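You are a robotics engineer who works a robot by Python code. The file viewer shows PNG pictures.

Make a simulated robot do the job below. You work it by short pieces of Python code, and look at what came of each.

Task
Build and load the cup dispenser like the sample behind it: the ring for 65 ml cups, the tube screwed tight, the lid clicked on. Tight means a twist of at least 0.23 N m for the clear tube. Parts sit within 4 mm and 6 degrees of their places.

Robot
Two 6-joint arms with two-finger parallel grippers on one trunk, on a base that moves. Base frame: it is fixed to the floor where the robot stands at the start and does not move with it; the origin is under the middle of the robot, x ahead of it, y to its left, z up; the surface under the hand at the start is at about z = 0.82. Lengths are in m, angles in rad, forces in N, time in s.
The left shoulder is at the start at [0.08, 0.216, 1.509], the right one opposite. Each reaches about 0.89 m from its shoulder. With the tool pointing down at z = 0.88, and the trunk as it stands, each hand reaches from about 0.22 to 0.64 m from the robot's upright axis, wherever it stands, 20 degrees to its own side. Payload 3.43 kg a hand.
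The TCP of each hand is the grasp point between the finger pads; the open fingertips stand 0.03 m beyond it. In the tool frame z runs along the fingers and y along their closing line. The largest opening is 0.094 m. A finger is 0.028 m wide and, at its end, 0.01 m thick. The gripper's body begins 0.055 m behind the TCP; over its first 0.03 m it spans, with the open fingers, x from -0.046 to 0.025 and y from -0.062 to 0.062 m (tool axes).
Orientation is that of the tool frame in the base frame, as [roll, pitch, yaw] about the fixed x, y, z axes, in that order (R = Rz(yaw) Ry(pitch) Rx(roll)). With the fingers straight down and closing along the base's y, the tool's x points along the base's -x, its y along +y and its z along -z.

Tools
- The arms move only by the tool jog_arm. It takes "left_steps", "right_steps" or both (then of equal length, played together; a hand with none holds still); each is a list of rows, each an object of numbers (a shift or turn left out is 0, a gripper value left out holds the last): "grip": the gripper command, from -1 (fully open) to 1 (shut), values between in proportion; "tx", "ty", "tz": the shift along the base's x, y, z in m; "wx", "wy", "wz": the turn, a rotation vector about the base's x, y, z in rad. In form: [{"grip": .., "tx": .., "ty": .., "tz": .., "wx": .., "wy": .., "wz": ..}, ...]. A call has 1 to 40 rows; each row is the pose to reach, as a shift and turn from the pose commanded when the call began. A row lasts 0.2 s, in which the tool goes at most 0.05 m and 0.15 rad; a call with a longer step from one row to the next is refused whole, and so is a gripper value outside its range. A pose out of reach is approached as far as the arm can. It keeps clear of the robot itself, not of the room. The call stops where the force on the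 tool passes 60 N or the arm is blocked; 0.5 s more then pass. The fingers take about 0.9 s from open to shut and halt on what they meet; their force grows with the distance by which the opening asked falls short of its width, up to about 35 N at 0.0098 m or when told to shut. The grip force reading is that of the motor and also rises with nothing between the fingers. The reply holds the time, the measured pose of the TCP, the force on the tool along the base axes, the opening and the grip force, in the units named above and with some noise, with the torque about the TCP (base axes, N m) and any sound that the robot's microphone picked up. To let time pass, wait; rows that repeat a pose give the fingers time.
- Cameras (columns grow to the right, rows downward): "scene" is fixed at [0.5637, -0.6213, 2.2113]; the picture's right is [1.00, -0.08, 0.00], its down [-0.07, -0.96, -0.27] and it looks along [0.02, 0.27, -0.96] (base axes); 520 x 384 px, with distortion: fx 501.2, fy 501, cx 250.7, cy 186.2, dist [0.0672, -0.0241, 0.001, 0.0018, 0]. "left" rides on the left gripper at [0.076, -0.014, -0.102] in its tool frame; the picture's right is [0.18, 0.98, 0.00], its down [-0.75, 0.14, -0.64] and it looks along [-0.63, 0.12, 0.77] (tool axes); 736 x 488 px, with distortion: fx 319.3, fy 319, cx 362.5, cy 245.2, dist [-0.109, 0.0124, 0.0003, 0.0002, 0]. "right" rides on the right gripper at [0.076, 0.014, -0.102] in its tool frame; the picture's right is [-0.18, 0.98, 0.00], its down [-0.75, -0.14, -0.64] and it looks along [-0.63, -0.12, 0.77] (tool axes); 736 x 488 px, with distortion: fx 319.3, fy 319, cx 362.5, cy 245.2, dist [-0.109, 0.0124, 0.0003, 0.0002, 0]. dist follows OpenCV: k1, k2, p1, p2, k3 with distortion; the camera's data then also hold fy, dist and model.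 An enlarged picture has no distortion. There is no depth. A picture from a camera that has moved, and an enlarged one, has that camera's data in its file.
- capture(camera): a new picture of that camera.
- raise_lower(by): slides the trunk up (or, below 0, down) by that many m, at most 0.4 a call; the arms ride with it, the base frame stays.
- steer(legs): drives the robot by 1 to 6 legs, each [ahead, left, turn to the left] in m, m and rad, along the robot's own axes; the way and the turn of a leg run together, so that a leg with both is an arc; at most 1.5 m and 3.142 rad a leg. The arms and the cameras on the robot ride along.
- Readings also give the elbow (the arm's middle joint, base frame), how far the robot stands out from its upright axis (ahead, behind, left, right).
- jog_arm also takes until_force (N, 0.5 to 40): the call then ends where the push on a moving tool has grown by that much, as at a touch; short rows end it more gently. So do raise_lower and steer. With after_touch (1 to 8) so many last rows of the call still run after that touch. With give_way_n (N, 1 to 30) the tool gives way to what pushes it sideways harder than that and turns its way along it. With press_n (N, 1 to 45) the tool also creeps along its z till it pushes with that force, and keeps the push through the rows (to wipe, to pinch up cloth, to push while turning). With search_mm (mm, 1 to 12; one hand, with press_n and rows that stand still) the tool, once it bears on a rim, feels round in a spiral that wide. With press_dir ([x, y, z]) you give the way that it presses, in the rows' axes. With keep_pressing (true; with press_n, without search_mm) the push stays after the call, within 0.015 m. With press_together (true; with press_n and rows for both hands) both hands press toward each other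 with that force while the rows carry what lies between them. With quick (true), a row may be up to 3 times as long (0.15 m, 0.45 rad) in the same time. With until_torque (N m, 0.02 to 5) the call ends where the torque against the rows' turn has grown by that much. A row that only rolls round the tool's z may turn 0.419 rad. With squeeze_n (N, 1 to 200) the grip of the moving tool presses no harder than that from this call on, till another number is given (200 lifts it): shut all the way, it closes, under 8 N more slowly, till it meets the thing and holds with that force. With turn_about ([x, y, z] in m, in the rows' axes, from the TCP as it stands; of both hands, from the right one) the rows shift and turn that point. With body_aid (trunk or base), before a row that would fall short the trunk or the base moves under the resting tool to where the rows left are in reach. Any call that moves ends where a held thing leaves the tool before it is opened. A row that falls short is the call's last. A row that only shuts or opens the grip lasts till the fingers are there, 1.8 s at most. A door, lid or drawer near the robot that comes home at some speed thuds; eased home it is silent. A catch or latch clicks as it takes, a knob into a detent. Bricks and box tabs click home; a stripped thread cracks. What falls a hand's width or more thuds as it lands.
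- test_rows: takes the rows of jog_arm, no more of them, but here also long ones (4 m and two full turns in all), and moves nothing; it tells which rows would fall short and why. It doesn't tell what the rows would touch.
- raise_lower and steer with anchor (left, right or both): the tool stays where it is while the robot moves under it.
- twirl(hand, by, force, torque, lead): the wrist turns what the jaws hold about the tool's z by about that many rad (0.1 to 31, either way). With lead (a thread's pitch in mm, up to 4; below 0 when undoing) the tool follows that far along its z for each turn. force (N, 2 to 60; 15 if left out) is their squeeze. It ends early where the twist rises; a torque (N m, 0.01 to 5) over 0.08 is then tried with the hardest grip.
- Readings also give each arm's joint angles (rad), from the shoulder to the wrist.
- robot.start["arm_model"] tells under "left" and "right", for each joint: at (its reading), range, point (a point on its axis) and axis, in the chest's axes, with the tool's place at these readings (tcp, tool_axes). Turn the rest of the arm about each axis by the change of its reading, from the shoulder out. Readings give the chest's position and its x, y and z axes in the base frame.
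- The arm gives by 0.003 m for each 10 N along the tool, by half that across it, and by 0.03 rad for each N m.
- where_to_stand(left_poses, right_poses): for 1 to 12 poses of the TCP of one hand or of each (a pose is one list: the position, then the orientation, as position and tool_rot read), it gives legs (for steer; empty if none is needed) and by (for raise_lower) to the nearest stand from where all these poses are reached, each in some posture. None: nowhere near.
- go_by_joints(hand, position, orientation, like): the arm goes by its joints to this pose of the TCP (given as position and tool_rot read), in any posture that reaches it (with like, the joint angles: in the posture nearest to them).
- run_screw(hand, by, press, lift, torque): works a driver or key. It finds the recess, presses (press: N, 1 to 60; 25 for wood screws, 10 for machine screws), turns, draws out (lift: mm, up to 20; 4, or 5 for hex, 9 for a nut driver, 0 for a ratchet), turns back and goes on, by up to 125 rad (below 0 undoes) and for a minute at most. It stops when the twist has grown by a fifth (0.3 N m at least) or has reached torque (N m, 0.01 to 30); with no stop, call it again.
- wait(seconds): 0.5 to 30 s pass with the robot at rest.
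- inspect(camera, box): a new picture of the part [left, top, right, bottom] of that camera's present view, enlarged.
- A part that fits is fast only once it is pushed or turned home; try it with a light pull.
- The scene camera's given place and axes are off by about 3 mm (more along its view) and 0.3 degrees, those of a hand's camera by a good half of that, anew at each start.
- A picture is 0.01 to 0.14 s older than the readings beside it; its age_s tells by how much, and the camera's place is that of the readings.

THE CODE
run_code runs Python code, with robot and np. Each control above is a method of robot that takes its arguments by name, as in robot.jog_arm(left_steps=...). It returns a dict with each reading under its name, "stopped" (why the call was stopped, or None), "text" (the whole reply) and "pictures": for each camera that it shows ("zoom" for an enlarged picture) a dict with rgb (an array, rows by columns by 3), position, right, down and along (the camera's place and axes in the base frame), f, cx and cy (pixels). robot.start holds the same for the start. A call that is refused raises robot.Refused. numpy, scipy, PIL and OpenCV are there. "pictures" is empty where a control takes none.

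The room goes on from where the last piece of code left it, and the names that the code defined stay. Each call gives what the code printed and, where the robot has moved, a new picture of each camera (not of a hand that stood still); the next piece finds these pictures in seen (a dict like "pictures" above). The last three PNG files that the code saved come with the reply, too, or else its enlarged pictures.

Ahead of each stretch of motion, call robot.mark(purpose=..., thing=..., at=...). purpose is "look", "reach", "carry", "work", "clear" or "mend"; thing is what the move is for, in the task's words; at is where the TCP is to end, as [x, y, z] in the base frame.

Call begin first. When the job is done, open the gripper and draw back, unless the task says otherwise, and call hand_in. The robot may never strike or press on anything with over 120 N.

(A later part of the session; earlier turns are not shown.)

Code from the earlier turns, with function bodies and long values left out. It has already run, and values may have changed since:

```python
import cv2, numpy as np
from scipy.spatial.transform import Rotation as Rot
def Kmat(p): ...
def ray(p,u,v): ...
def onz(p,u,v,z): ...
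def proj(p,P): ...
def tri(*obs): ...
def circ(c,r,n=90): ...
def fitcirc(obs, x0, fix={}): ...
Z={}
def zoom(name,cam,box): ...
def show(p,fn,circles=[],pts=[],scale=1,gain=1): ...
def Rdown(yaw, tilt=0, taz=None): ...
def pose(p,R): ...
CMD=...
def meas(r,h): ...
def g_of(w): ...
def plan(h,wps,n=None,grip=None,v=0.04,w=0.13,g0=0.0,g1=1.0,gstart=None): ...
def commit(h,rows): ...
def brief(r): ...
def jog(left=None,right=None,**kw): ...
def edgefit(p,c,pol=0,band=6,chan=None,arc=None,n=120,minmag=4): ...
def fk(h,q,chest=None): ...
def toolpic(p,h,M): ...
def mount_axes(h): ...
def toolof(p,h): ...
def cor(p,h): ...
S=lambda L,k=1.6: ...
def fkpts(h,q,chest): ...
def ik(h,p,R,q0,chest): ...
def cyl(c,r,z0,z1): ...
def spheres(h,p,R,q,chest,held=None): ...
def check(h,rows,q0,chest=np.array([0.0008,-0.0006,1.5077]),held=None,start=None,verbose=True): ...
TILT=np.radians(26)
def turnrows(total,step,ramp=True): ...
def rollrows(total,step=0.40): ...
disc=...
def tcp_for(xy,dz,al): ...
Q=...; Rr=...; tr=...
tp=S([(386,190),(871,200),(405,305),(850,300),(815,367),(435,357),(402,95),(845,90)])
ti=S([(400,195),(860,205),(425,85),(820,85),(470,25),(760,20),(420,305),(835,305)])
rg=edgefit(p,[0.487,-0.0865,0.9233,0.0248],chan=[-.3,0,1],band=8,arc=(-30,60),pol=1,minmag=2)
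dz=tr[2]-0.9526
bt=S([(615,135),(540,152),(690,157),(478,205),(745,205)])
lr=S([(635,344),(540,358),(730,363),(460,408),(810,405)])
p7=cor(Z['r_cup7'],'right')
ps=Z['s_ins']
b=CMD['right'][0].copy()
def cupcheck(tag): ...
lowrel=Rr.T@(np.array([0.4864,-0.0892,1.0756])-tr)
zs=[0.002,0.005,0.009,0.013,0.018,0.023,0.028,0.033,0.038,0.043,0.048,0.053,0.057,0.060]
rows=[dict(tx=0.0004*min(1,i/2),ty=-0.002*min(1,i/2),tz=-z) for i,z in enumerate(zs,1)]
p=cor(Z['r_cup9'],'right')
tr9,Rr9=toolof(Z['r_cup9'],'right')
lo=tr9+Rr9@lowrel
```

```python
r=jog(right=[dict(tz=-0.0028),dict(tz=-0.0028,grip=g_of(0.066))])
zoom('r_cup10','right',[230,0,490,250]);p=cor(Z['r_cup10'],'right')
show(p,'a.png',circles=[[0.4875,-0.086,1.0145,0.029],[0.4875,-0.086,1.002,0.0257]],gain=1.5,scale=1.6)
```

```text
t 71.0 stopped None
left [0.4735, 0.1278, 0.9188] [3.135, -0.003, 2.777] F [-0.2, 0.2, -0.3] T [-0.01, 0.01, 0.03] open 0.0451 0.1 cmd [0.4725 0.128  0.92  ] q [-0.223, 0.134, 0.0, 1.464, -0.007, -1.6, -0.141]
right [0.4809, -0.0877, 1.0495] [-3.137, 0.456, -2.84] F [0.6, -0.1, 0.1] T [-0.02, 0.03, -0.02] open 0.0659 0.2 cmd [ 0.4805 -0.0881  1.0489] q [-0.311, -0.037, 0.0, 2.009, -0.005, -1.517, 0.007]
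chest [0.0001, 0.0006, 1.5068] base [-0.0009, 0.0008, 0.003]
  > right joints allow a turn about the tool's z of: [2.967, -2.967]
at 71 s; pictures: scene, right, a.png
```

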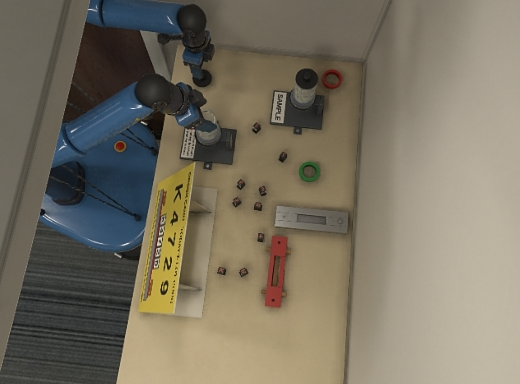

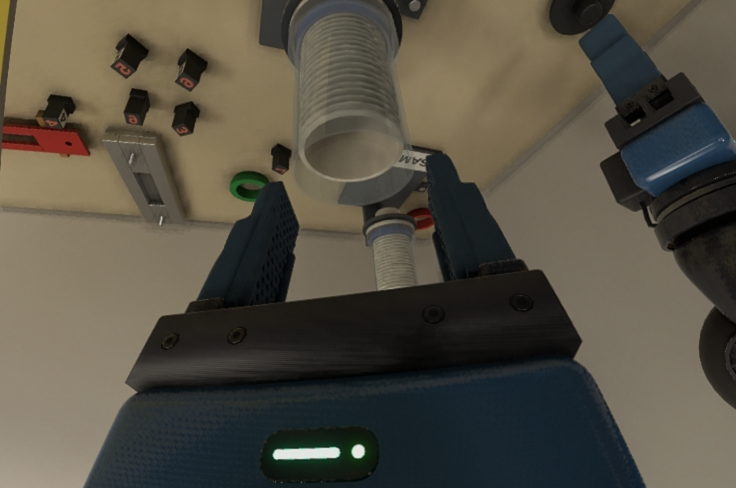

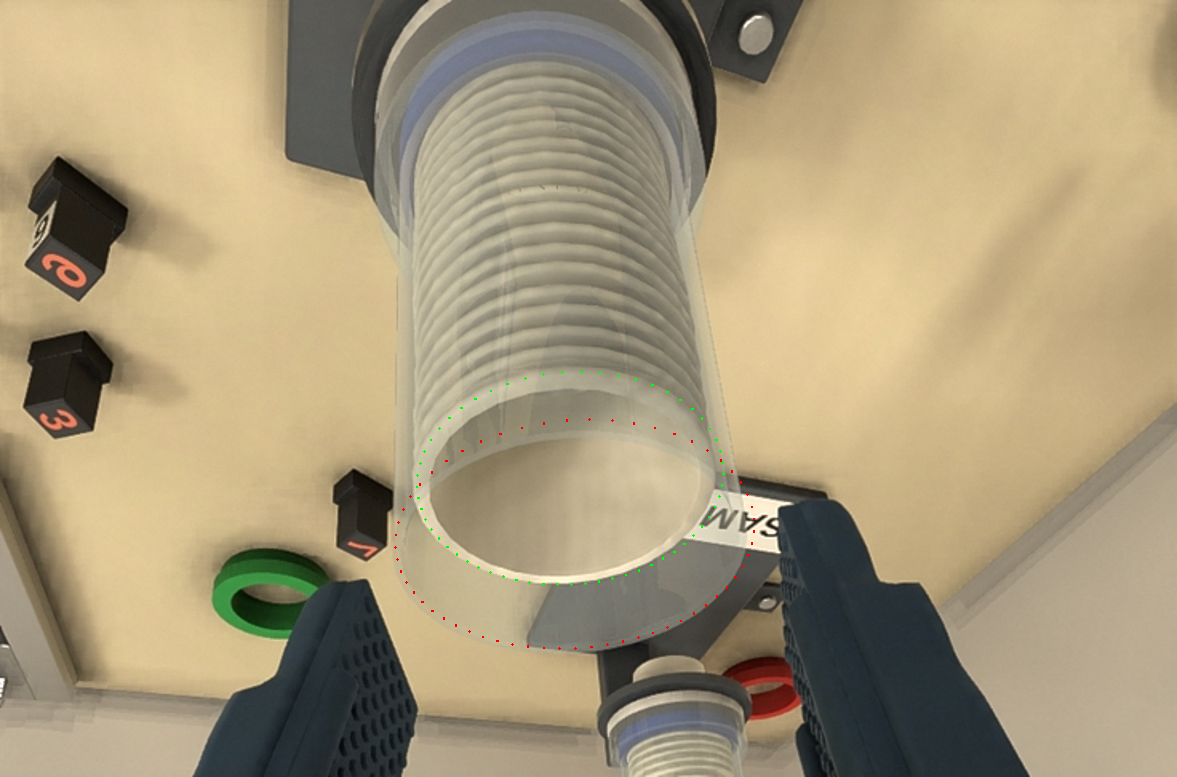

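```python
zoom('l_lid3','left',[290,80,440,190]);p=cor(Z['l_lid3'],'left');tl,Rl=toolof(Z['l_lid3'],'left');print(tl)
c0=[0.4725,0.128,0.8275,0.0295]
eo=edgefit(p,c0,band=12,arc=(-110,70),pol=1)
for z in(0.826,0.828,0.83):
    c,e=fitcirc([(p,eo)],c0,fix={2:z});print(c,e,len(eo),Rl.T@(c[:3]-tl))
c,e=fitcirc([(p,eo)]+disc,c0);print('all',c,e)
c,e=fitcirc([(p,eo[::12])]+disc[:1],c0);print('left+right',c,e)
c,e=fitcirc([(p,eo)],c0,fix={2:0.828})
show(p,'a.png',circles=[c,[c[0],c[1],0.843,0.01],[c[0],c[1],0.828,0.01]],gain=1.8,scale=1.6)
CMD['right']=[np.array([0.4806,-0.0877,1.0493]),Rdown(0.3,TILT)]
rowsR=plan('right',[([0.478,-0.095,1.10],Rdown(0.3,TILT)),([0.50,-0.18,1.15],Rdown(0.5,TILT)),([0.53,-0.29,1.15],Rdown(0.75,TILT))])
check('right',rowsR,r['right_joint angles']);print(robot.test_rows(right_steps=rowsR)['text'])
```

```text
[0.4749 0.1266 0.9208]
[0.4746 0.1272 0.826  0.0303] 0.0002417110402321571 68 [ 0.0002 -0.0004  0.0948]
[0.4739 0.1273 0.828  0.03  ] 0.00023921788064690464 68 [ 0.001  -0.0005  0.0928]
[0.4731 0.1275 0.83   0.0296] 0.00023672472106166985 68 [ 0.0017 -0.0006  0.0908]
all [0.4736 0.1276 0.8268 0.0303] 0.0007273426221676
left+right [0.4728 0.1278 0.8261 0.0301] 0.0010822966367427759
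right 9 rows; joint margin 0.04 q end [ 0.3385  0.2724  0.      1.9576  0.4355 -1.9716 -0.864 ] {('sign', 'finger'): (np.float64(0.053), 7), ('tube', 'finger'): (np.float64(0.022), 0)}
every row is in reach
at 71 s; pictures: scene, a.png
```

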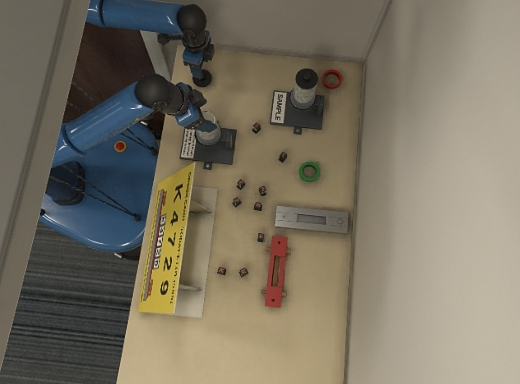

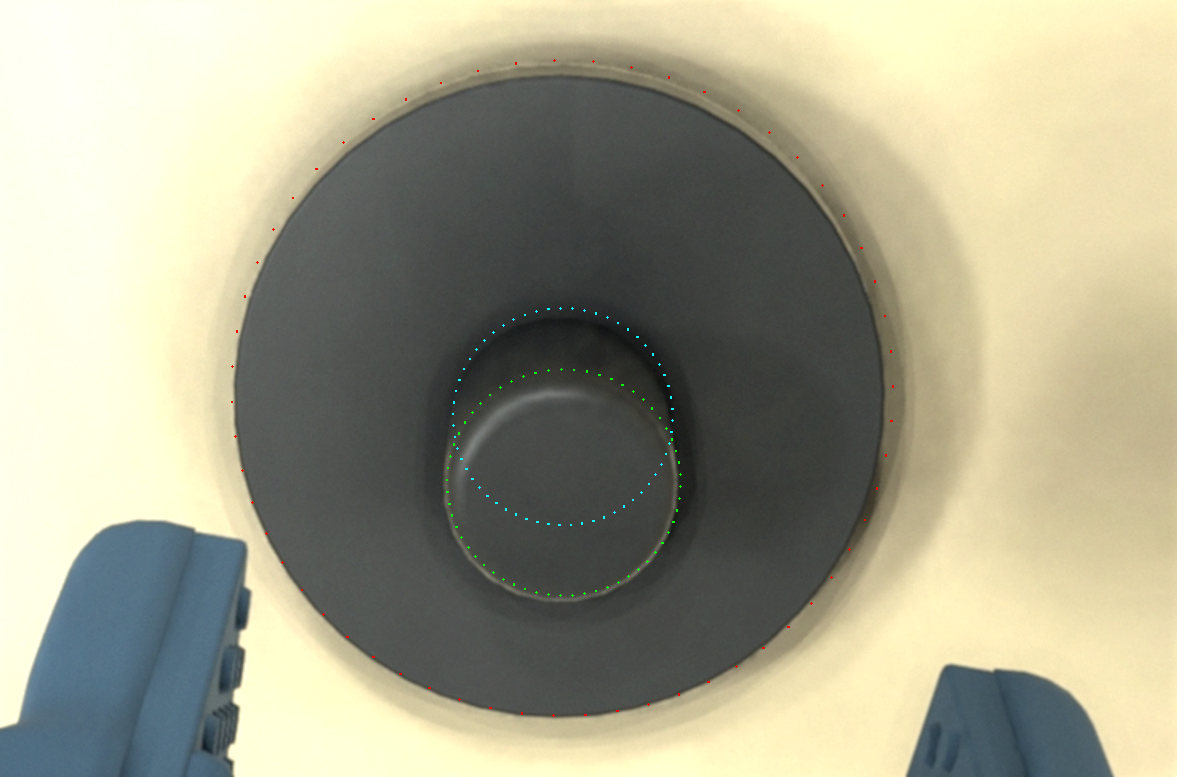

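```python
rowsR=plan('right',[([0.478,-0.095,1.10],Rdown(0.3,TILT)),([0.50,-0.18,1.15],Rdown(0.5,0.5)),([0.535,-0.29,1.15],Rdown(0.75,0.55))],grip=-1.0,g0=0.4)
check('right',rowsR,r['right_joint angles']);n=len(rowsR)
CMD['left']=[np.array([0.4735,0.1277,0.9188]),Rot.from_euler('xyz',[3.135,-0.003,2.777]).as_matrix()]
RL=Rdown(2.777-np.pi)
rowsL=plan('left',[([0.4733,0.128,0.8605],RL)],n=6,grip=g_of(0.036));rowsL=[dict(tx=0.)]*(n-len(rowsL))+rowsL
tt=robot.test_rows(left_steps=rowsL,right_steps=rowsR)['text'];print(tt)
if 'every row' in tt:
    robot.mark(purpose='reach',thing='lid',at=[0.4733,0.128,0.86])
    r=jog(left=rowsL,right=rowsR)
    zoom('l_lid4','left',[270,120,460,270]);p=cor(Z['l_lid4'],'left');tl,Rl=toolof(Z['l_lid4'],'left');print(tl)
    show(p,'a.png',circles=[[tl[0],tl[1],0.828,0.0296],[tl[0],tl[1],0.843,0.01]],gain=1.6,scale=1.6)
```

```text
right 9 rows; joint margin 0.11 q end [ 0.3723  0.2516  0.      1.9537  0.521  -1.8999 -0.8737] {('sign', 'finger'): (np.float64(0.056), 6), ('tube', 'finger'): (np.float64(0.022), 0)}
every row is in reach
t 73.6 stopped None
left [0.4735, 0.1285, 0.8627] [3.142, 0.001, 2.777] F [0.1, 0.5, -0.1] T [-0.01, -0.03, 0.0] open 0.0364 0.0 cmd [0.4733 0.128  0.8605] q [-0.216, 0.161, 0.0, 1.248, 0.0, -1.407, -0.147]
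right [0.5357, -0.2911, 1.15] [-3.135, 0.551, -2.388] F [-1.0, -0.3, 0.8] T [-0.01, 0.0, 0.01] open 0.0938 0.1 cmd [ 0.535 -0.29   1.15 ] q [0.375, 0.255, 0.0, 1.951, 0.52, -1.897, -0.88]
chest [0.0002, 0.0003, 1.5068] base [-0.0009, 0.0008, 0.003]
  > left joints allow a turn about the tool's z of: [2.793, -3.142]
  > right joints allow a turn about the tool's z of: [3.84, -2.094]
[0.4743 0.1281 0.8625]
at 74 s; pictures: scene, right, left, a.png
```

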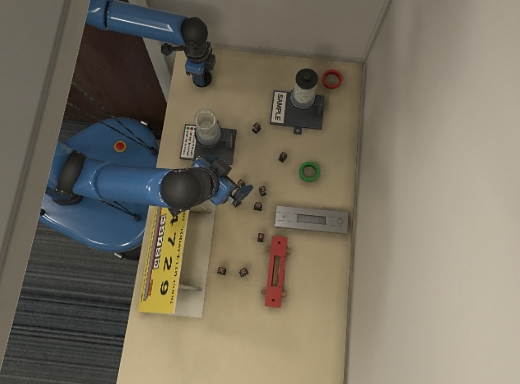

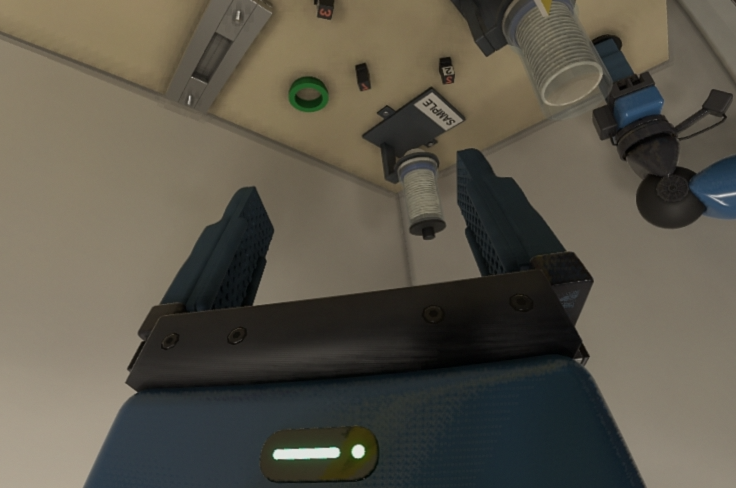

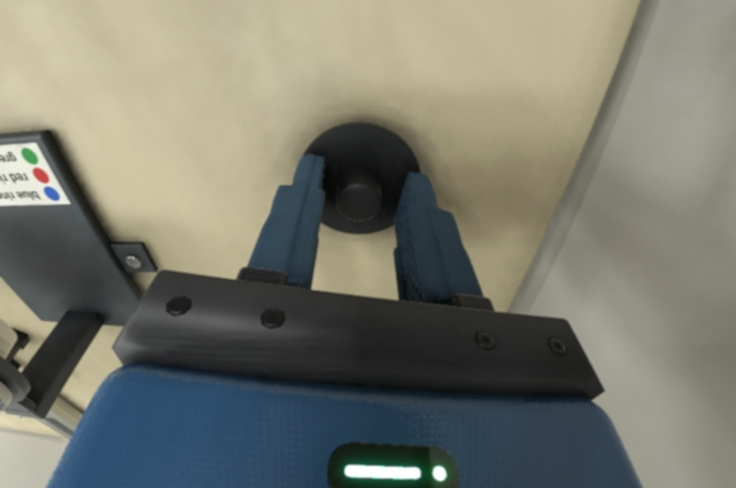

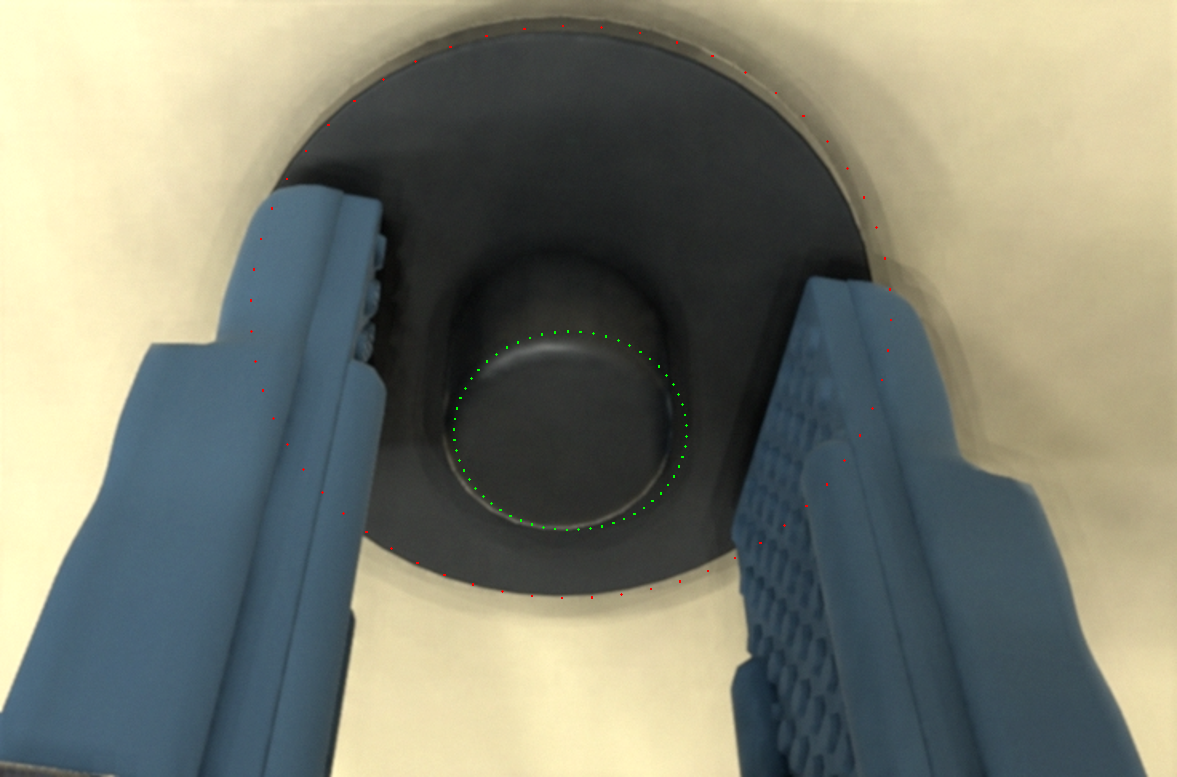

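```python
r=jog(left=[dict(tx=-0.0003,ty=-0.001,tz=-0.003,grip=g_of(0.028)),dict(tx=-0.0003,ty=-0.001,tz=-0.003,grip=1.0)],squeeze_n=35)
zoom('l_lid5','left',[270,120,460,270]);p=cor(Z['l_lid5'],'left');tl5,Rl5=toolof(Z['l_lid5'],'left');print(tl5)
CMD['left'][0]=np.array(r['left_position'])
wp=[([0.478,0.118,0.92],RL),([0.497,0.04,1.045],RL),([0.492,-0.03,1.07],RL),([0.4872,-0.0872,1.067],RL)]
rows=plan('left',wp)
qL,B=check('left',rows,r['left_joint angles'],held=[([0.02*np.cos(a),0.02*np.sin(a),0.03],0.011) for a in np.arange(0,6.28,0.785)])
_,A=check('right',[{}],r['right_joint angles'],verbose=False)
print([round(float(min(np.linalg.norm(a[1]-b[1])-a[2]-b[2] for a in A[0] for b in y)),3) for y in B])
tt=robot.test_rows(left_steps=rows)['text'];print(tt)
```

```text
t 74.3 stopped None
left [0.4733, 0.1261, 0.861] [3.14, 0.001, 2.777] F [0.1, -0.4, 2.9] T [0.01, 0.0, 0.03] open 0.0182 35.0 cmd [0.473  0.127  0.8575] q [-0.222, 0.166, 0.0, 1.234, 0.0, -1.396, -0.143]
right [0.5353, -0.2912, 1.1502] [-3.135, 0.551, -2.388] F [0.0, 0.0, 0.0] T [0.02, 0.05, 0.0] open 0.0938 0.2 cmd [ 0.535 -0.29   1.15 ] q [0.375, 0.255, 0.0, 1.953, 0.518, -1.897, -0.88]
chest [-0.0003, 0.0001, 1.5069] base [-0.0009, 0.0008, 0.003]
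  > left joints allow a turn about the tool's z of: [2.793, -3.142]
[0.4732 0.1265 0.8606]
left 11 rows; joint margin 0.04 q end [-0.6392  0.4637  0.      1.4489  0.0001 -1.9128  0.2744] {('wall', 'body'): (np.float64(0.028), 0), ('wall', 'flange'): (np.float64(0.057), 0), ('tube', 'finger'): (np.float64(0.022), 7), ('wall', 'finger'): (np.float64(0.037), 0), ('wall', 'wrist'): (np.float64(0.049), 0), ('wall', 'forearm'): (np.float64(0.056), 0), ('tube', 'held'): (np.float64(0.017), 9)}
[0.304, 0.298, 0.284, 0.259, 0.231, 0.204, 0.174, 0.135, 0.099, 0.075, 0.067]
every row is in reach
at 74 s; pictures: scene, left, 165_zoom.png
```

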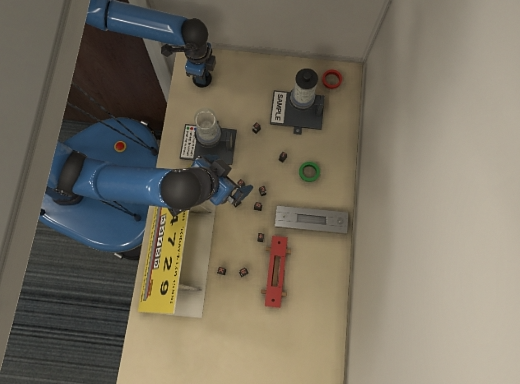

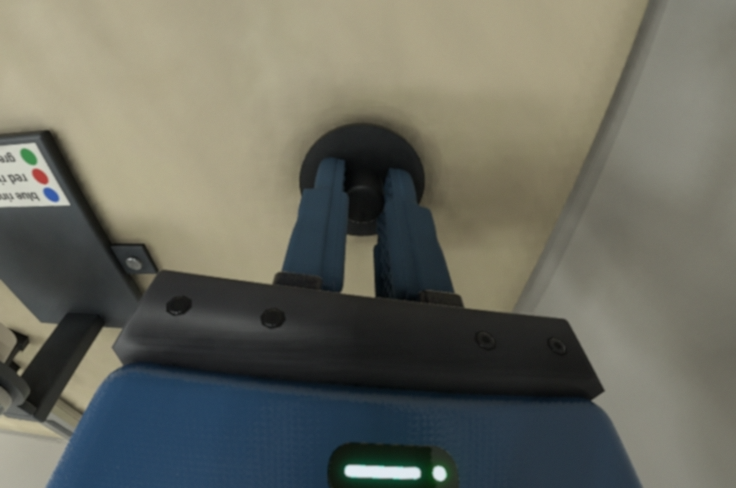

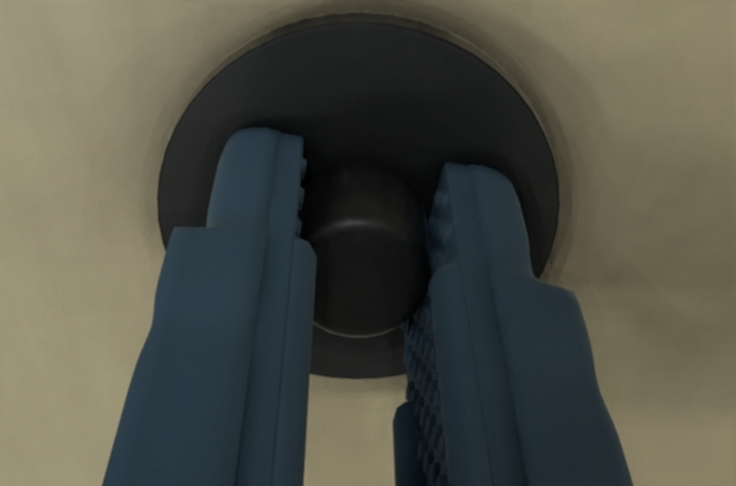

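```python
robot.mark(purpose='carry',thing='lid',at=[0.487,-0.087,1.05])
r=jog(left=rows)
zoom('l_lid6','left',[270,60,460,250]);p=cor(Z['l_lid6'],'left');tl6,Rl6=toolof(Z['l_lid6'],'left');print(tl6)
show(p,'a.png',circles=[[tl6[0],tl6[1],1.015,0.029],[tl6[0],tl6[1],0.9233,0.0293],[tl6[0],tl6[1],tl6[2]-0.031,0.0294]],gain=1.4,scale=1.6)
zoom('r_lid6','right',[490,40,650,160]);show(Z['r_lid6'],'b.png',gain=1.8,scale=1.6)
zoom('s_lid6','scene',[180,95,240,150]);show(Z['s_lid6'],'c.png',gain=1.4,scale=1.8)
```

```text
t 76.9 stopped None
left [0.4832, -0.0856, 1.0639] [3.14, 0.001, 2.777] F [0.0, -0.5, -0.3] T [0.0, 0.01, -0.02] open 0.0182 34.8 cmd [ 0.4872 -0.0872  1.067 ] q [-0.641, 0.454, 0.0, 1.457, -0.002, -1.911, 0.276]
right [0.5356, -0.2909, 1.1501] [-3.134, 0.552, -2.386] F [0.1, -0.4, -0.3] T [0.01, 0.01, -0.01] open 0.0938 0.1 cmd [ 0.535 -0.29   1.15 ] q [0.375, 0.255, 0.0, 1.953, 0.518, -1.897, -0.88]
chest [0.0001, 0.0004, 1.5068] base [-0.0009, 0.0008, 0.003]
  > left joints allow a turn about the tool's z of: [3.142, -2.618]
[ 0.4854 -0.0856  1.0639]
at 77 s; pictures: scene, left, a.png, b.png, c.png
```

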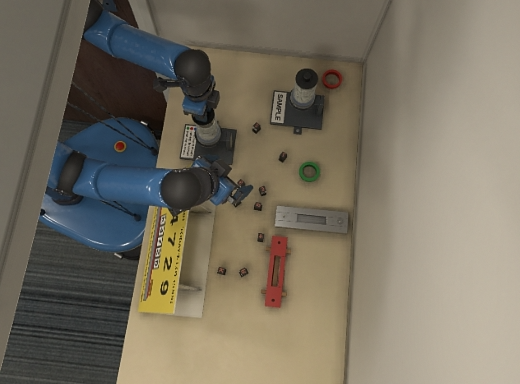

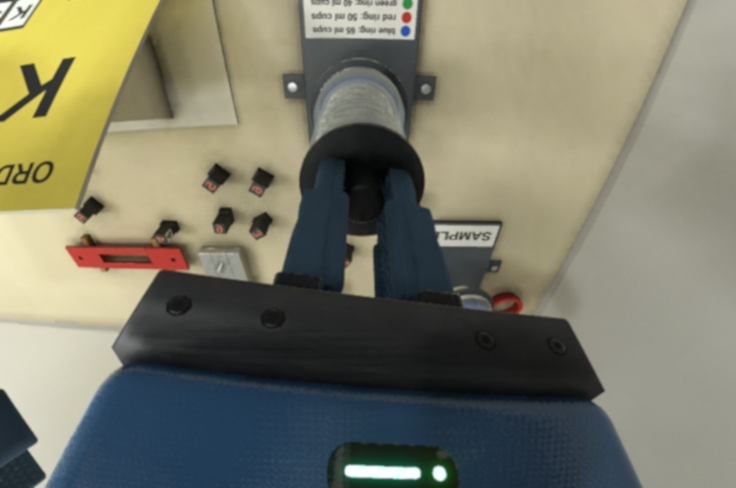

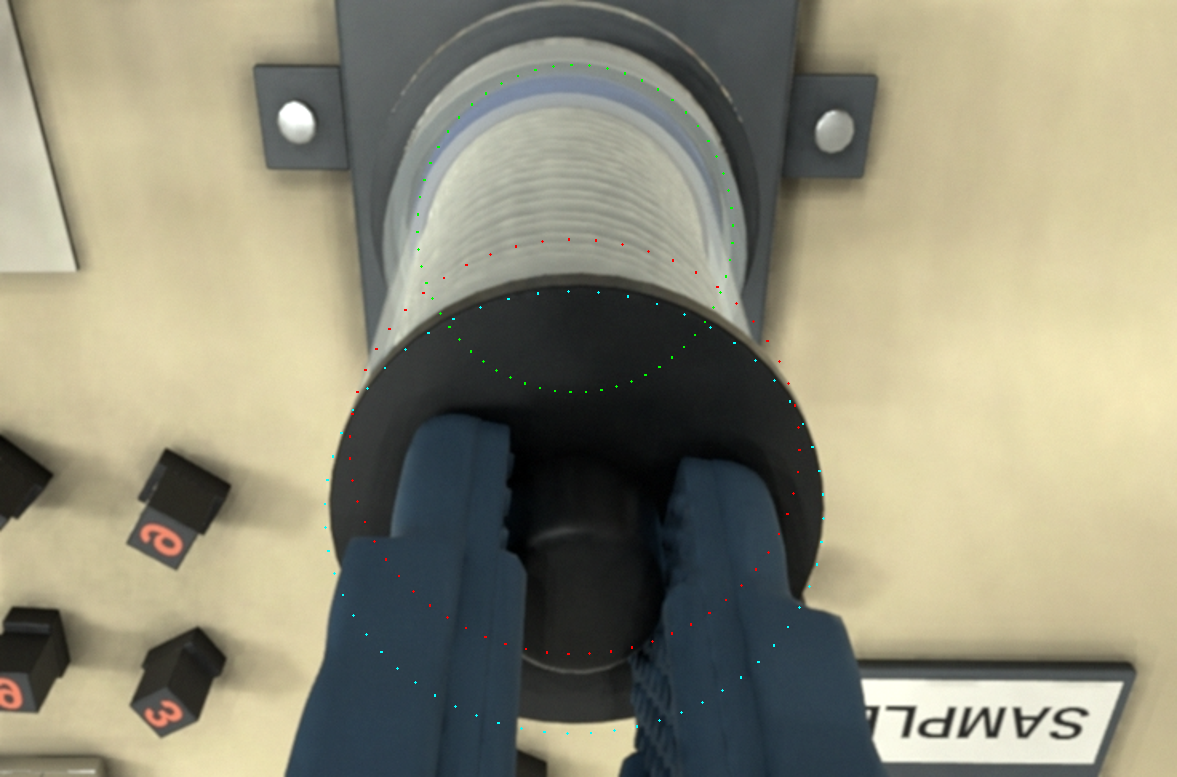

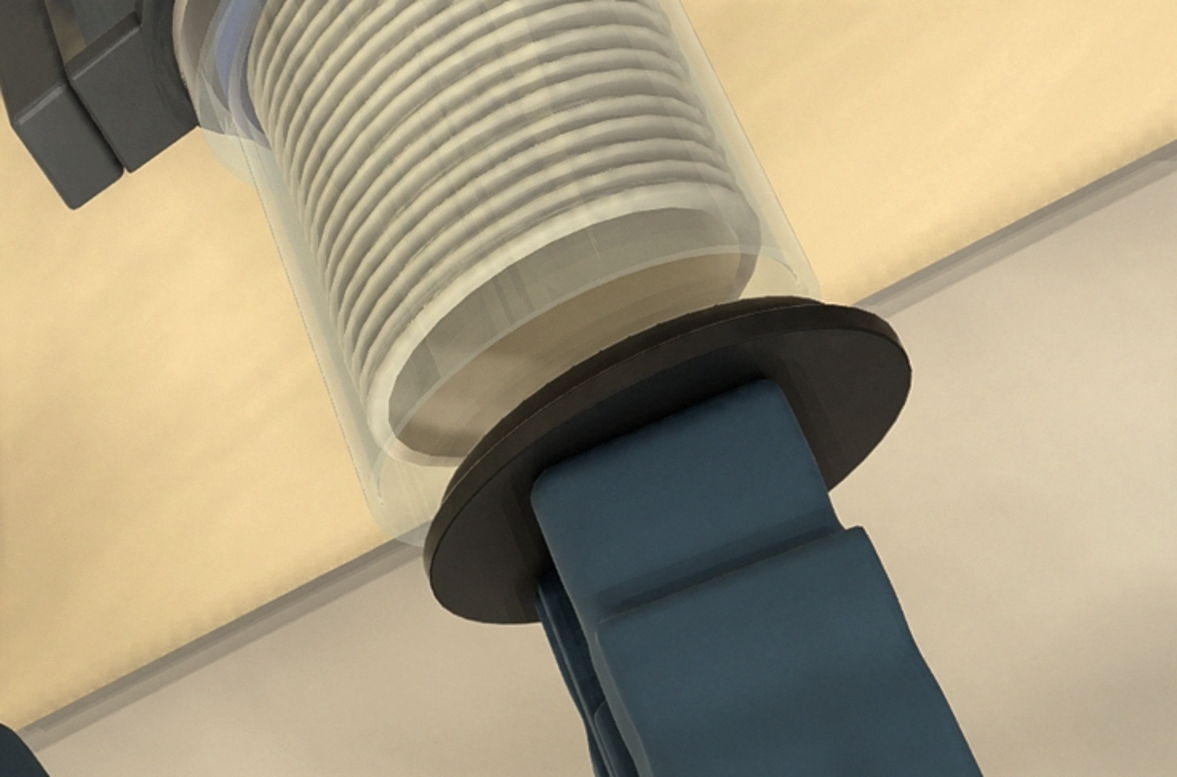

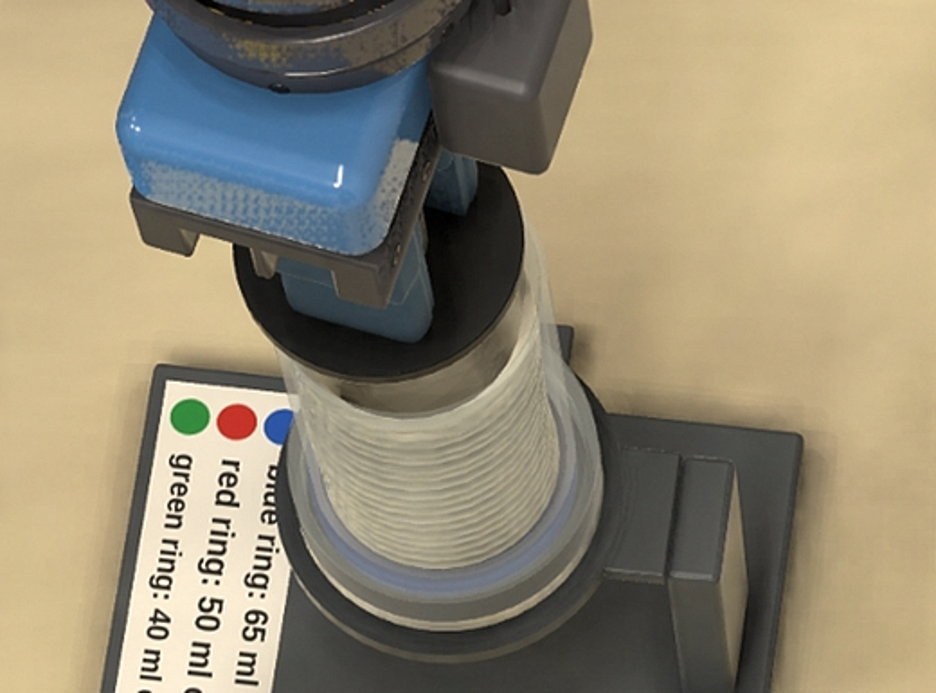

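```python
pr=cor(Z['r_lid6'],'right');ps=Z['s_lid6']
V={'left':(p,S([(575,285),(330,500),(823,510),(575,722),(400,353),(750,347)]),None),
 'right':(pr,S([(440,545),(560,412),(700,340),(850,322),(912,372),(830,490),(500,623),(432,585)]),S([(370,490),(450,378),(600,283),(740,245),(820,295),(410,543)])),
 'scene':(ps,S([(233,245),(524,240),(378,374),(280,343),(480,340)],1.8),S([(551,290),(405,421),(305,383),(505,380),(530,220)],1.8))}
fe=edgefit(p,[0.487,-0.086,0.9045,0.0386],band=10,arc=(115,205),pol=1,minmag=1.0)
cf,e=fitcirc([(p,S([(570,6),(460,42),(680,47),(393,115),(738,120),(370,200),(760,200)]))],[0.487,-0.086,0.9045,0.0386],fix={2:0.9045});print('flange (left cam)',cf,e)
cc_,e=fitcirc([(p,S([(570,37),(480,62),(660,66),(412,135),(720,140)]))],[0.487,-0.086,0.909,0.0339],fix={2:0.909,3:0.0339});print('collar (left cam)',cc_,e)
for zl in(1.031,1.033,1.035):
    for k,(pp_,L,T) in V.items():
        cl,e=fitcirc([(pp_,L)],[0.485,-0.086,zl,0.0294],fix={2:zl})
        ct_=cc_ if T is None else fitcirc([(pp_,T)],[0.487,-0.086,1.015,0.029],fix={2:1.015})[0]
        print(zl,k,'lid',cl,'tube',ct_,'tube-lid',ct_[:2]-cl[:2])
```

```text
flange (left cam) [ 0.489  -0.0882  0.9045  0.0388] 0.0001913292645952851
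collar (left cam) [ 0.4881 -0.0879  0.909   0.0339] 0.000157935371728323
1.031 left lid [ 0.4852 -0.0852  1.031   0.0292] tube [ 0.4881 -0.0879  0.909   0.0339] tube-lid [ 0.0028 -0.0027]
1.031 right lid [ 0.4841 -0.0814  1.031   0.0299] tube [ 0.4882 -0.084   1.015   0.0288] tube-lid [ 0.0041 -0.0026]
1.031 scene lid [ 0.4825 -0.0879  1.031   0.0295] tube [ 0.4865 -0.0915  1.015   0.0292] tube-lid [ 0.004  -0.0036]
1.033 left lid [ 0.4841 -0.085   1.033   0.0288] tube [ 0.4881 -0.0879  0.909   0.0339] tube-lid [ 0.0039 -0.0029]
1.033 right lid [ 0.4836 -0.0847  1.033   0.0295] tube [ 0.4882 -0.084   1.015   0.0288] tube-lid [0.0046 0.0008]
1.033 scene lid [ 0.4827 -0.0888  1.033   0.0294] tube [ 0.4865 -0.0915  1.015   0.0292] tube-lid [ 0.0038 -0.0027]
1.035 left lid [ 0.483  -0.0848  1.035   0.0283] tube [ 0.4881 -0.0879  0.909   0.0339] tube-lid [ 0.0051 -0.0031]
1.035 right lid [ 0.483  -0.0881  1.035   0.0291] tube [ 0.4882 -0.084   1.015   0.0288] tube-lid [0.0052 0.0041]
1.035 scene lid [ 0.4828 -0.0897  1.035   0.0294] tube [ 0.4865 -0.0915  1.015   0.0292] tube-lid [ 0.0037 -0.0018]
at 77 s; pictures: none, as the robot has not moved
```

```python
r=jog(left=[dict(tx=0.002,ty=-0.0016,tz=-0.0015),dict(tx=0.0037,ty=-0.0029,tz=-0.004)])
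zoom('l_lid7','left',[270,60,460,250]);p=cor(Z['l_lid7'],'left');tl7,Rl7=toolof(Z['l_lid7'],'left');print(tl7)
zoom('r_lid7','right',[490,40,650,160]);pr=cor(Z['r_lid7'],'right')
zoom('s_lid7','scene',[180,95,240,150]);ps=Z['s_lid7']
zl=1.0275
cl,e=fitcirc([(p,V['left'][1])],[0.485,-0.086,zl,0.0294],fix={3:0.0292});print('lid',cl)
ec=edgefit(p,[0.4881,-0.0879,0.909,0.0339],band=10,arc=(115,205),pol=-1,minmag=3)
cc_,e=fitcirc([(p,ec)],[0.487,-0.086,0.909,0.0339],fix={2:0.909,3:0.0339});print('collar',cc_,e,len(ec),'off',cc_[:2]-cl[:2])
show(p,'a.png',circles=[cl,cc_,[cl[0],cl[1],1.015,0.029]],gain=1.4,scale=1.6)
show(pr,'b.png',circles=[[0.4882,-0.084,1.015,0.0288],[0.4882,-0.084,zl,0.0296]],gain=1.8,scale=1.6)
show(ps,'c.png',circles=[[0.4865,-0.0915,1.015,0.0292],[0.4865,-0.0915,zl,0.0295]],gain=1.4,scale=1.8)
```

```text
t 77.5 stopped None
left [0.4909, -0.0895, 1.0597] [3.14, 0.0, 2.777] F [0.3, 0.3, -0.5] T [0.02, -0.01, -0.04] open 0.0182 35.3 cmd [ 0.4909 -0.0901  1.063 ] q [-0.639, 0.469, 0.0, 1.422, -0.002, -1.89, 0.276]
right [0.5358, -0.2911, 1.15] [-3.134, 0.552, -2.386] F [0.7, -0.1, 0.5] T [0.01, 0.0, 0.01] open 0.0938 0.1 cmd [ 0.535 -0.29   1.15 ] q [0.375, 0.255, 0.0, 1.953, 0.518, -1.897, -0.88]
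chest [0.0004, 0.0002, 1.5068] base [-0.0009, 0.0008, 0.003]
  > left joints allow a turn about the tool's z of: [3.142, -2.618]
[ 0.491  -0.0894  1.0613]
lid [ 0.4908 -0.0891  1.0286  0.0292]
collar [ 0.4889 -0.0882  0.909   0.0339] 7.084774478681278e-05 61 off [-0.0019  0.0008]
at 78 s; pictures: scene, left, a.png, b.png, c.png
```

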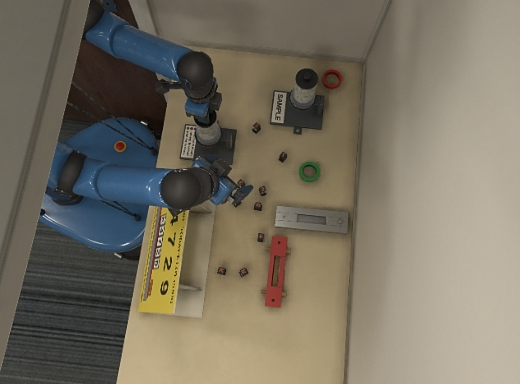

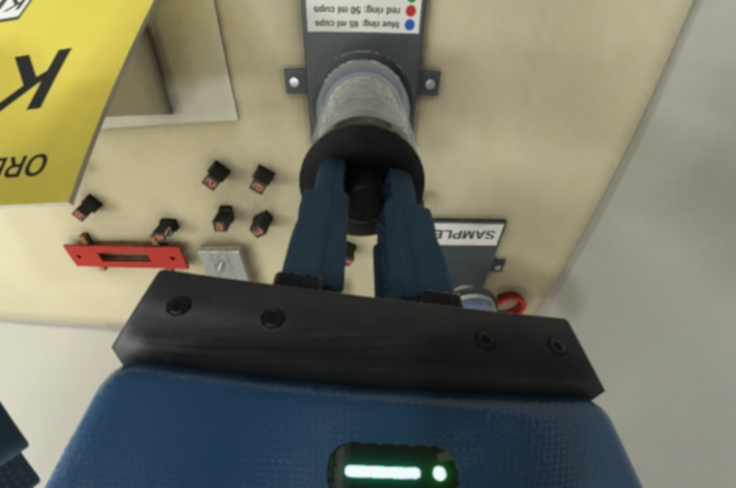

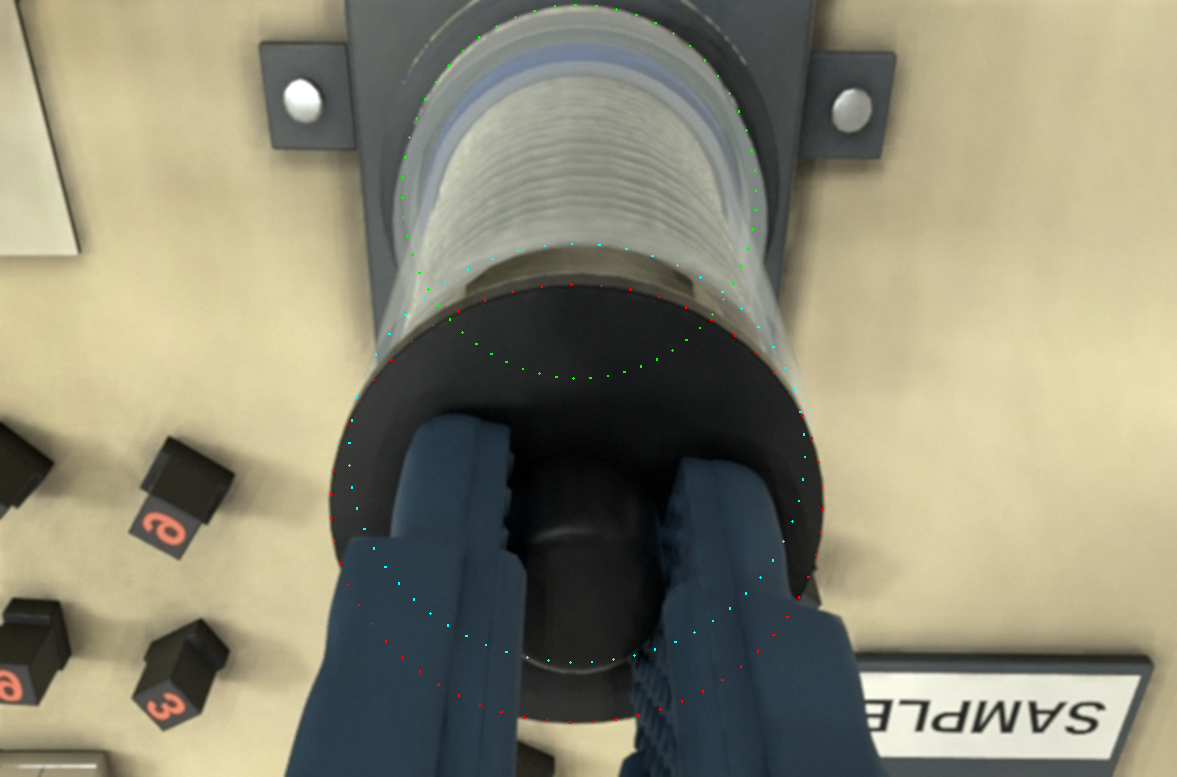

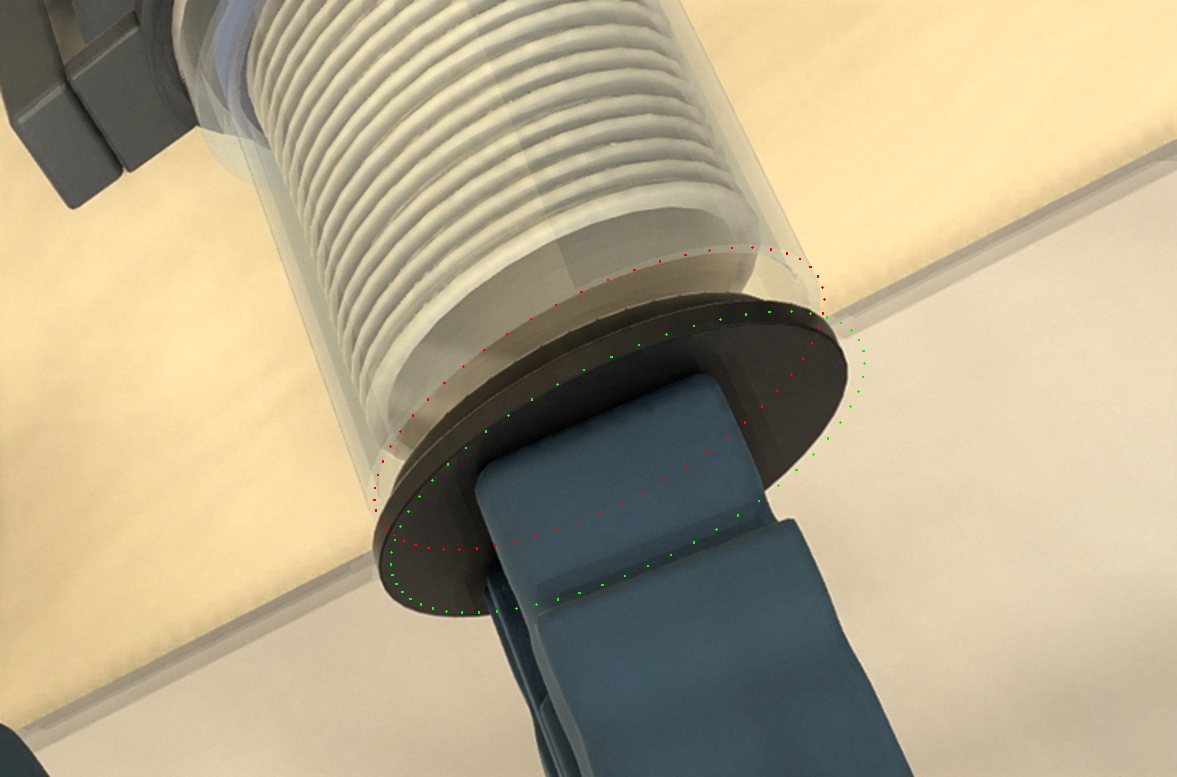

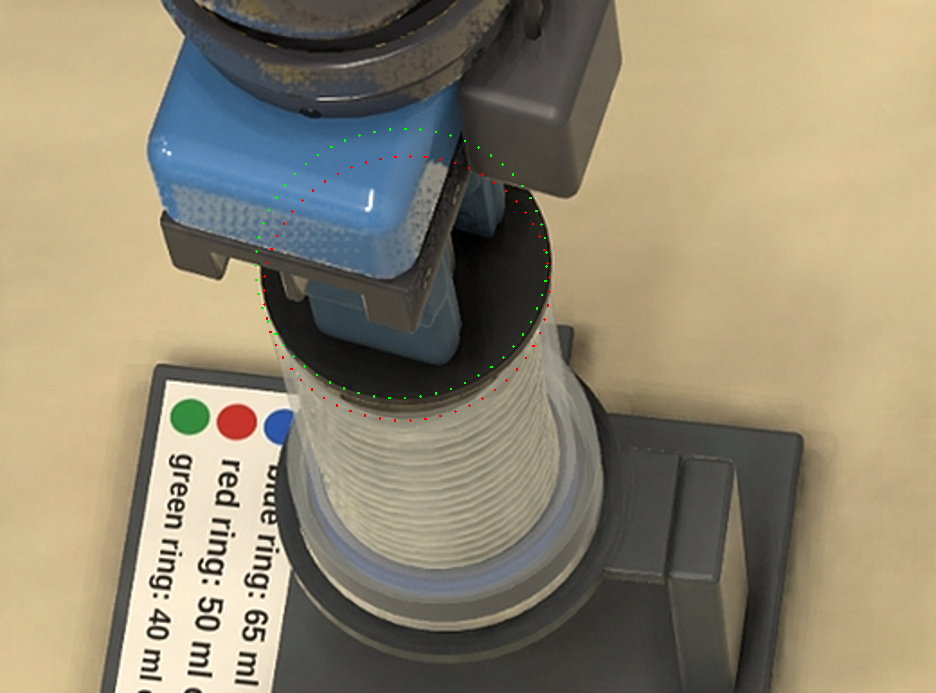

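```python
rows=[dict(tx=-0.0015,ty=0.0007,tz=-z) for z in(0.0008,0.0025,0.0045,0.0065,0.0085,0.0105,0.0125)]
r=jog(left=rows,until_force=6)
zoom('r_lid8','right',[490,40,650,160]);pr=cor(Z['r_lid8'],'right')
zl=r['left_position'][2]-0.0322
show(pr,'b.png',circles=[[0.4882,-0.084,1.015,0.0288],[0.4882,-0.084,zl,0.0296]],gain=1.8,scale=1.6)
```

```text
t 79.6 stopped stopped in row 7 (left hand): the force on the tool changed by as much as was asked; the commanded pose now lies on the row's line, as far along as the tool got
left [0.4883, -0.087, 1.0511] [3.142, 0.001, 2.777] F [-0.1, -0.9, 1.2] T [-0.03, -0.02, 0.0] open 0.0182 34.7 cmd [ 0.4883 -0.087   1.0511] q [-0.639, 0.457, 0.0, 1.414, -0.002, -1.869, 0.274]
right [0.5358, -0.2911, 1.1499] [-3.134, 0.552, -2.386] F [-0.4, -0.1, 0.1] T [0.0, 0.04, -0.01] open 0.0938 0.0 cmd [ 0.535 -0.29   1.15 ] q [0.375, 0.255, 0.0, 1.953, 0.518, -1.897, -0.88]
chest [0.0004, 0.0003, 1.5067] base [-0.0009, 0.0008, 0.003]
  > left joints allow a turn about the tool's z of: [3.142, -2.618]
  > stopped in row 7 (left hand): the force on the tool changed by as much as was asked; the commanded pose now lies on the row's line, as far along as the tool got
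at 80 s; pictures: scene, left, b.png
```

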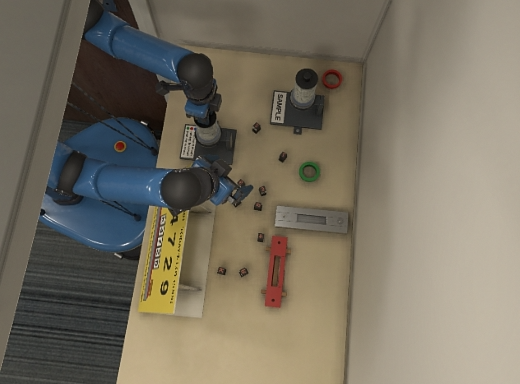

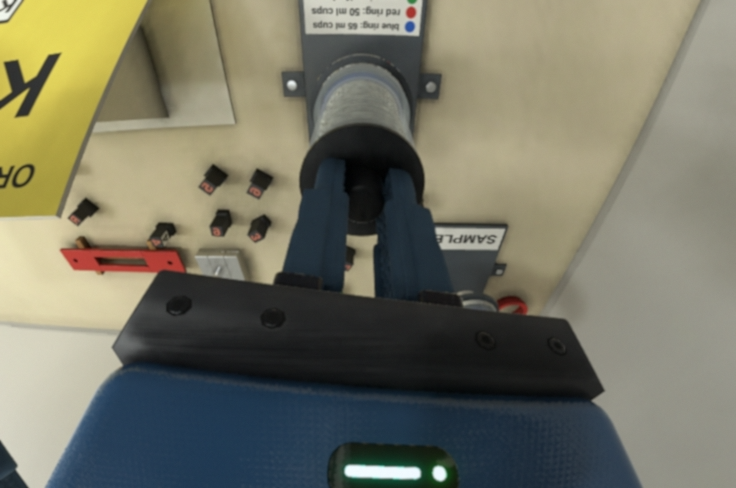

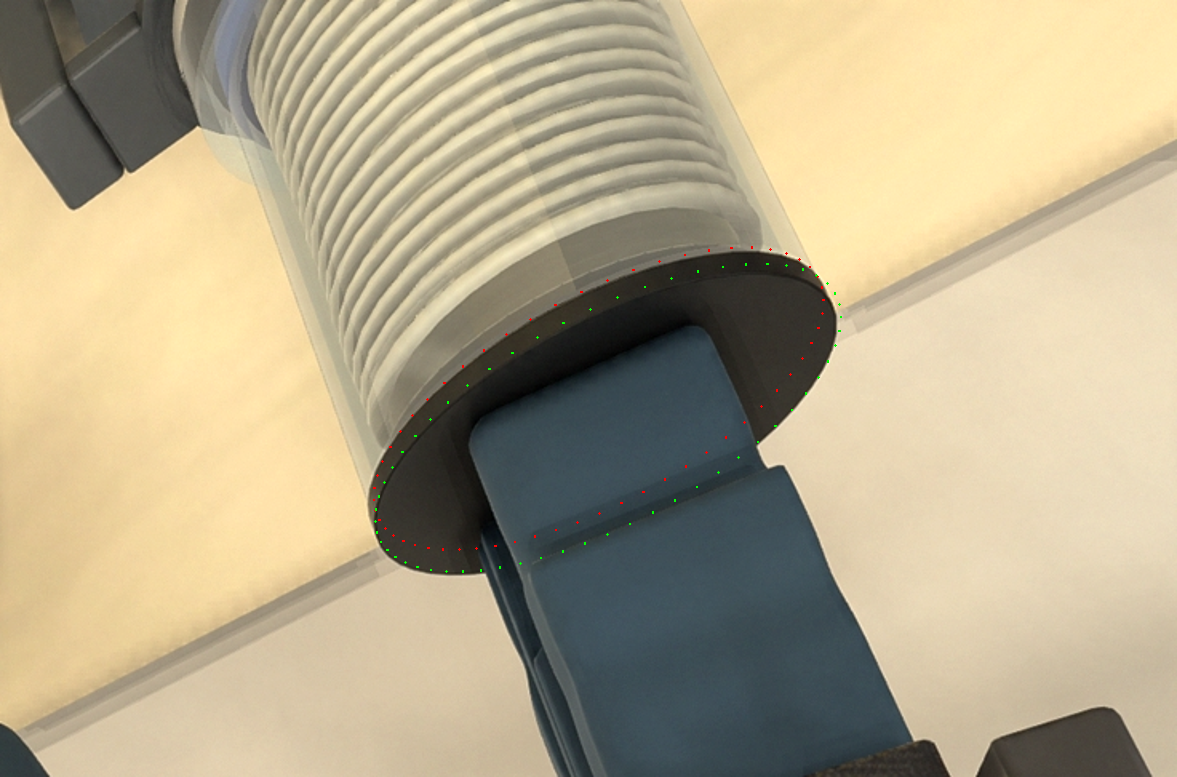

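```python
robot.mark(purpose='work',thing='lid',at=[0.488,-0.087,1.049])
r=jog(left=[dict(tz=0.)]*6,press_n=24)
print(r['text'])
zoom('r_lid9','right',[490,40,650,160]);pr=cor(Z['r_lid9'],'right')
show(pr,'b.png',gain=1.8,scale=1.6)
```

```text
t 81.0 stopped None
left [0.4883, -0.0875, 1.0505] [3.139, 0.008, 2.78] F [1.2, 3.5, 22.6] T [0.12, 0.13, -0.04] open 0.0182 34.6 cmd [ 0.4883 -0.087   1.0511] q [-0.641, 0.461, 0.0, 1.401, -0.003, -1.857, 0.276]
right [0.5325, -0.29, 1.1505] [-3.135, 0.551, -2.385] F [-0.3, 0.3, -0.2] T [-0.02, -0.04, -0.01] open 0.0938 0.1 cmd [ 0.535 -0.29   1.15 ] q [0.375, 0.253, 0.0, 1.951, 0.518, -1.895, -0.88]
chest [-0.0017, 0.0011, 1.5082] base [-0.0009, 0.0008, 0.003]
  > left joints allow a turn about the tool's z of: [3.142, -2.618]
  > heard: snap
clock: 81.0
left_position: [0.4883, -0.0875, 1.0505]
left_tool_rot: [3.139, 0.008, 2.78]
left_contact_force: [1.2, 3.5, 22.6]
left_mean force: [0.36, 2.18, 18.36]
left_torque: [0.12, 0.13, -0.04]
left_opening: 0.0182
left_grasp_force: 34.6
left_joint angles: [-0.641, 0.461, 0.0, 1.401, -0.003, -1.857, 0.276]
left_elbow: [0.2369, 0.0996, 1.2003]
right_position: [0.5325, -0.29, 1.1505]
right_tool_rot: [-3.135, 0.551, -2.385]
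right_contact_force: [-0.3, 0.3, -0.2]
right_mean force: [-0.14, -0.09, -0.14]
right_torque: [-0.02, -0.04, -0.01]
right_opening: 0.0938
right_grasp_force: 0.1
right_joint angles: [0.375, 0.253, 0.0, 1.951, 0.518, -1.895, -0.88]
right_elbow: [0.1953, -0.2645, 1.1651]
left joints allow a turn about the tool's z of: [3.142, -2.618]
trunk travel left (down, up): [-0.839, 0.001]
robot x, y, heading: [-0.0009, 0.0008, 0.003]
stands out: [0.593, 0.361, 0.315, 0.418]
chest position: [-0.0017, 0.0011, 1.5082]
chest axes: [[1.0, 0.0001, 0.0018], [-0.0001, 1.0, -0.0008], [-0.0018, 0.0008, 1.0]]
heard: snap
at 81 s; pictures: scene, b.png
```

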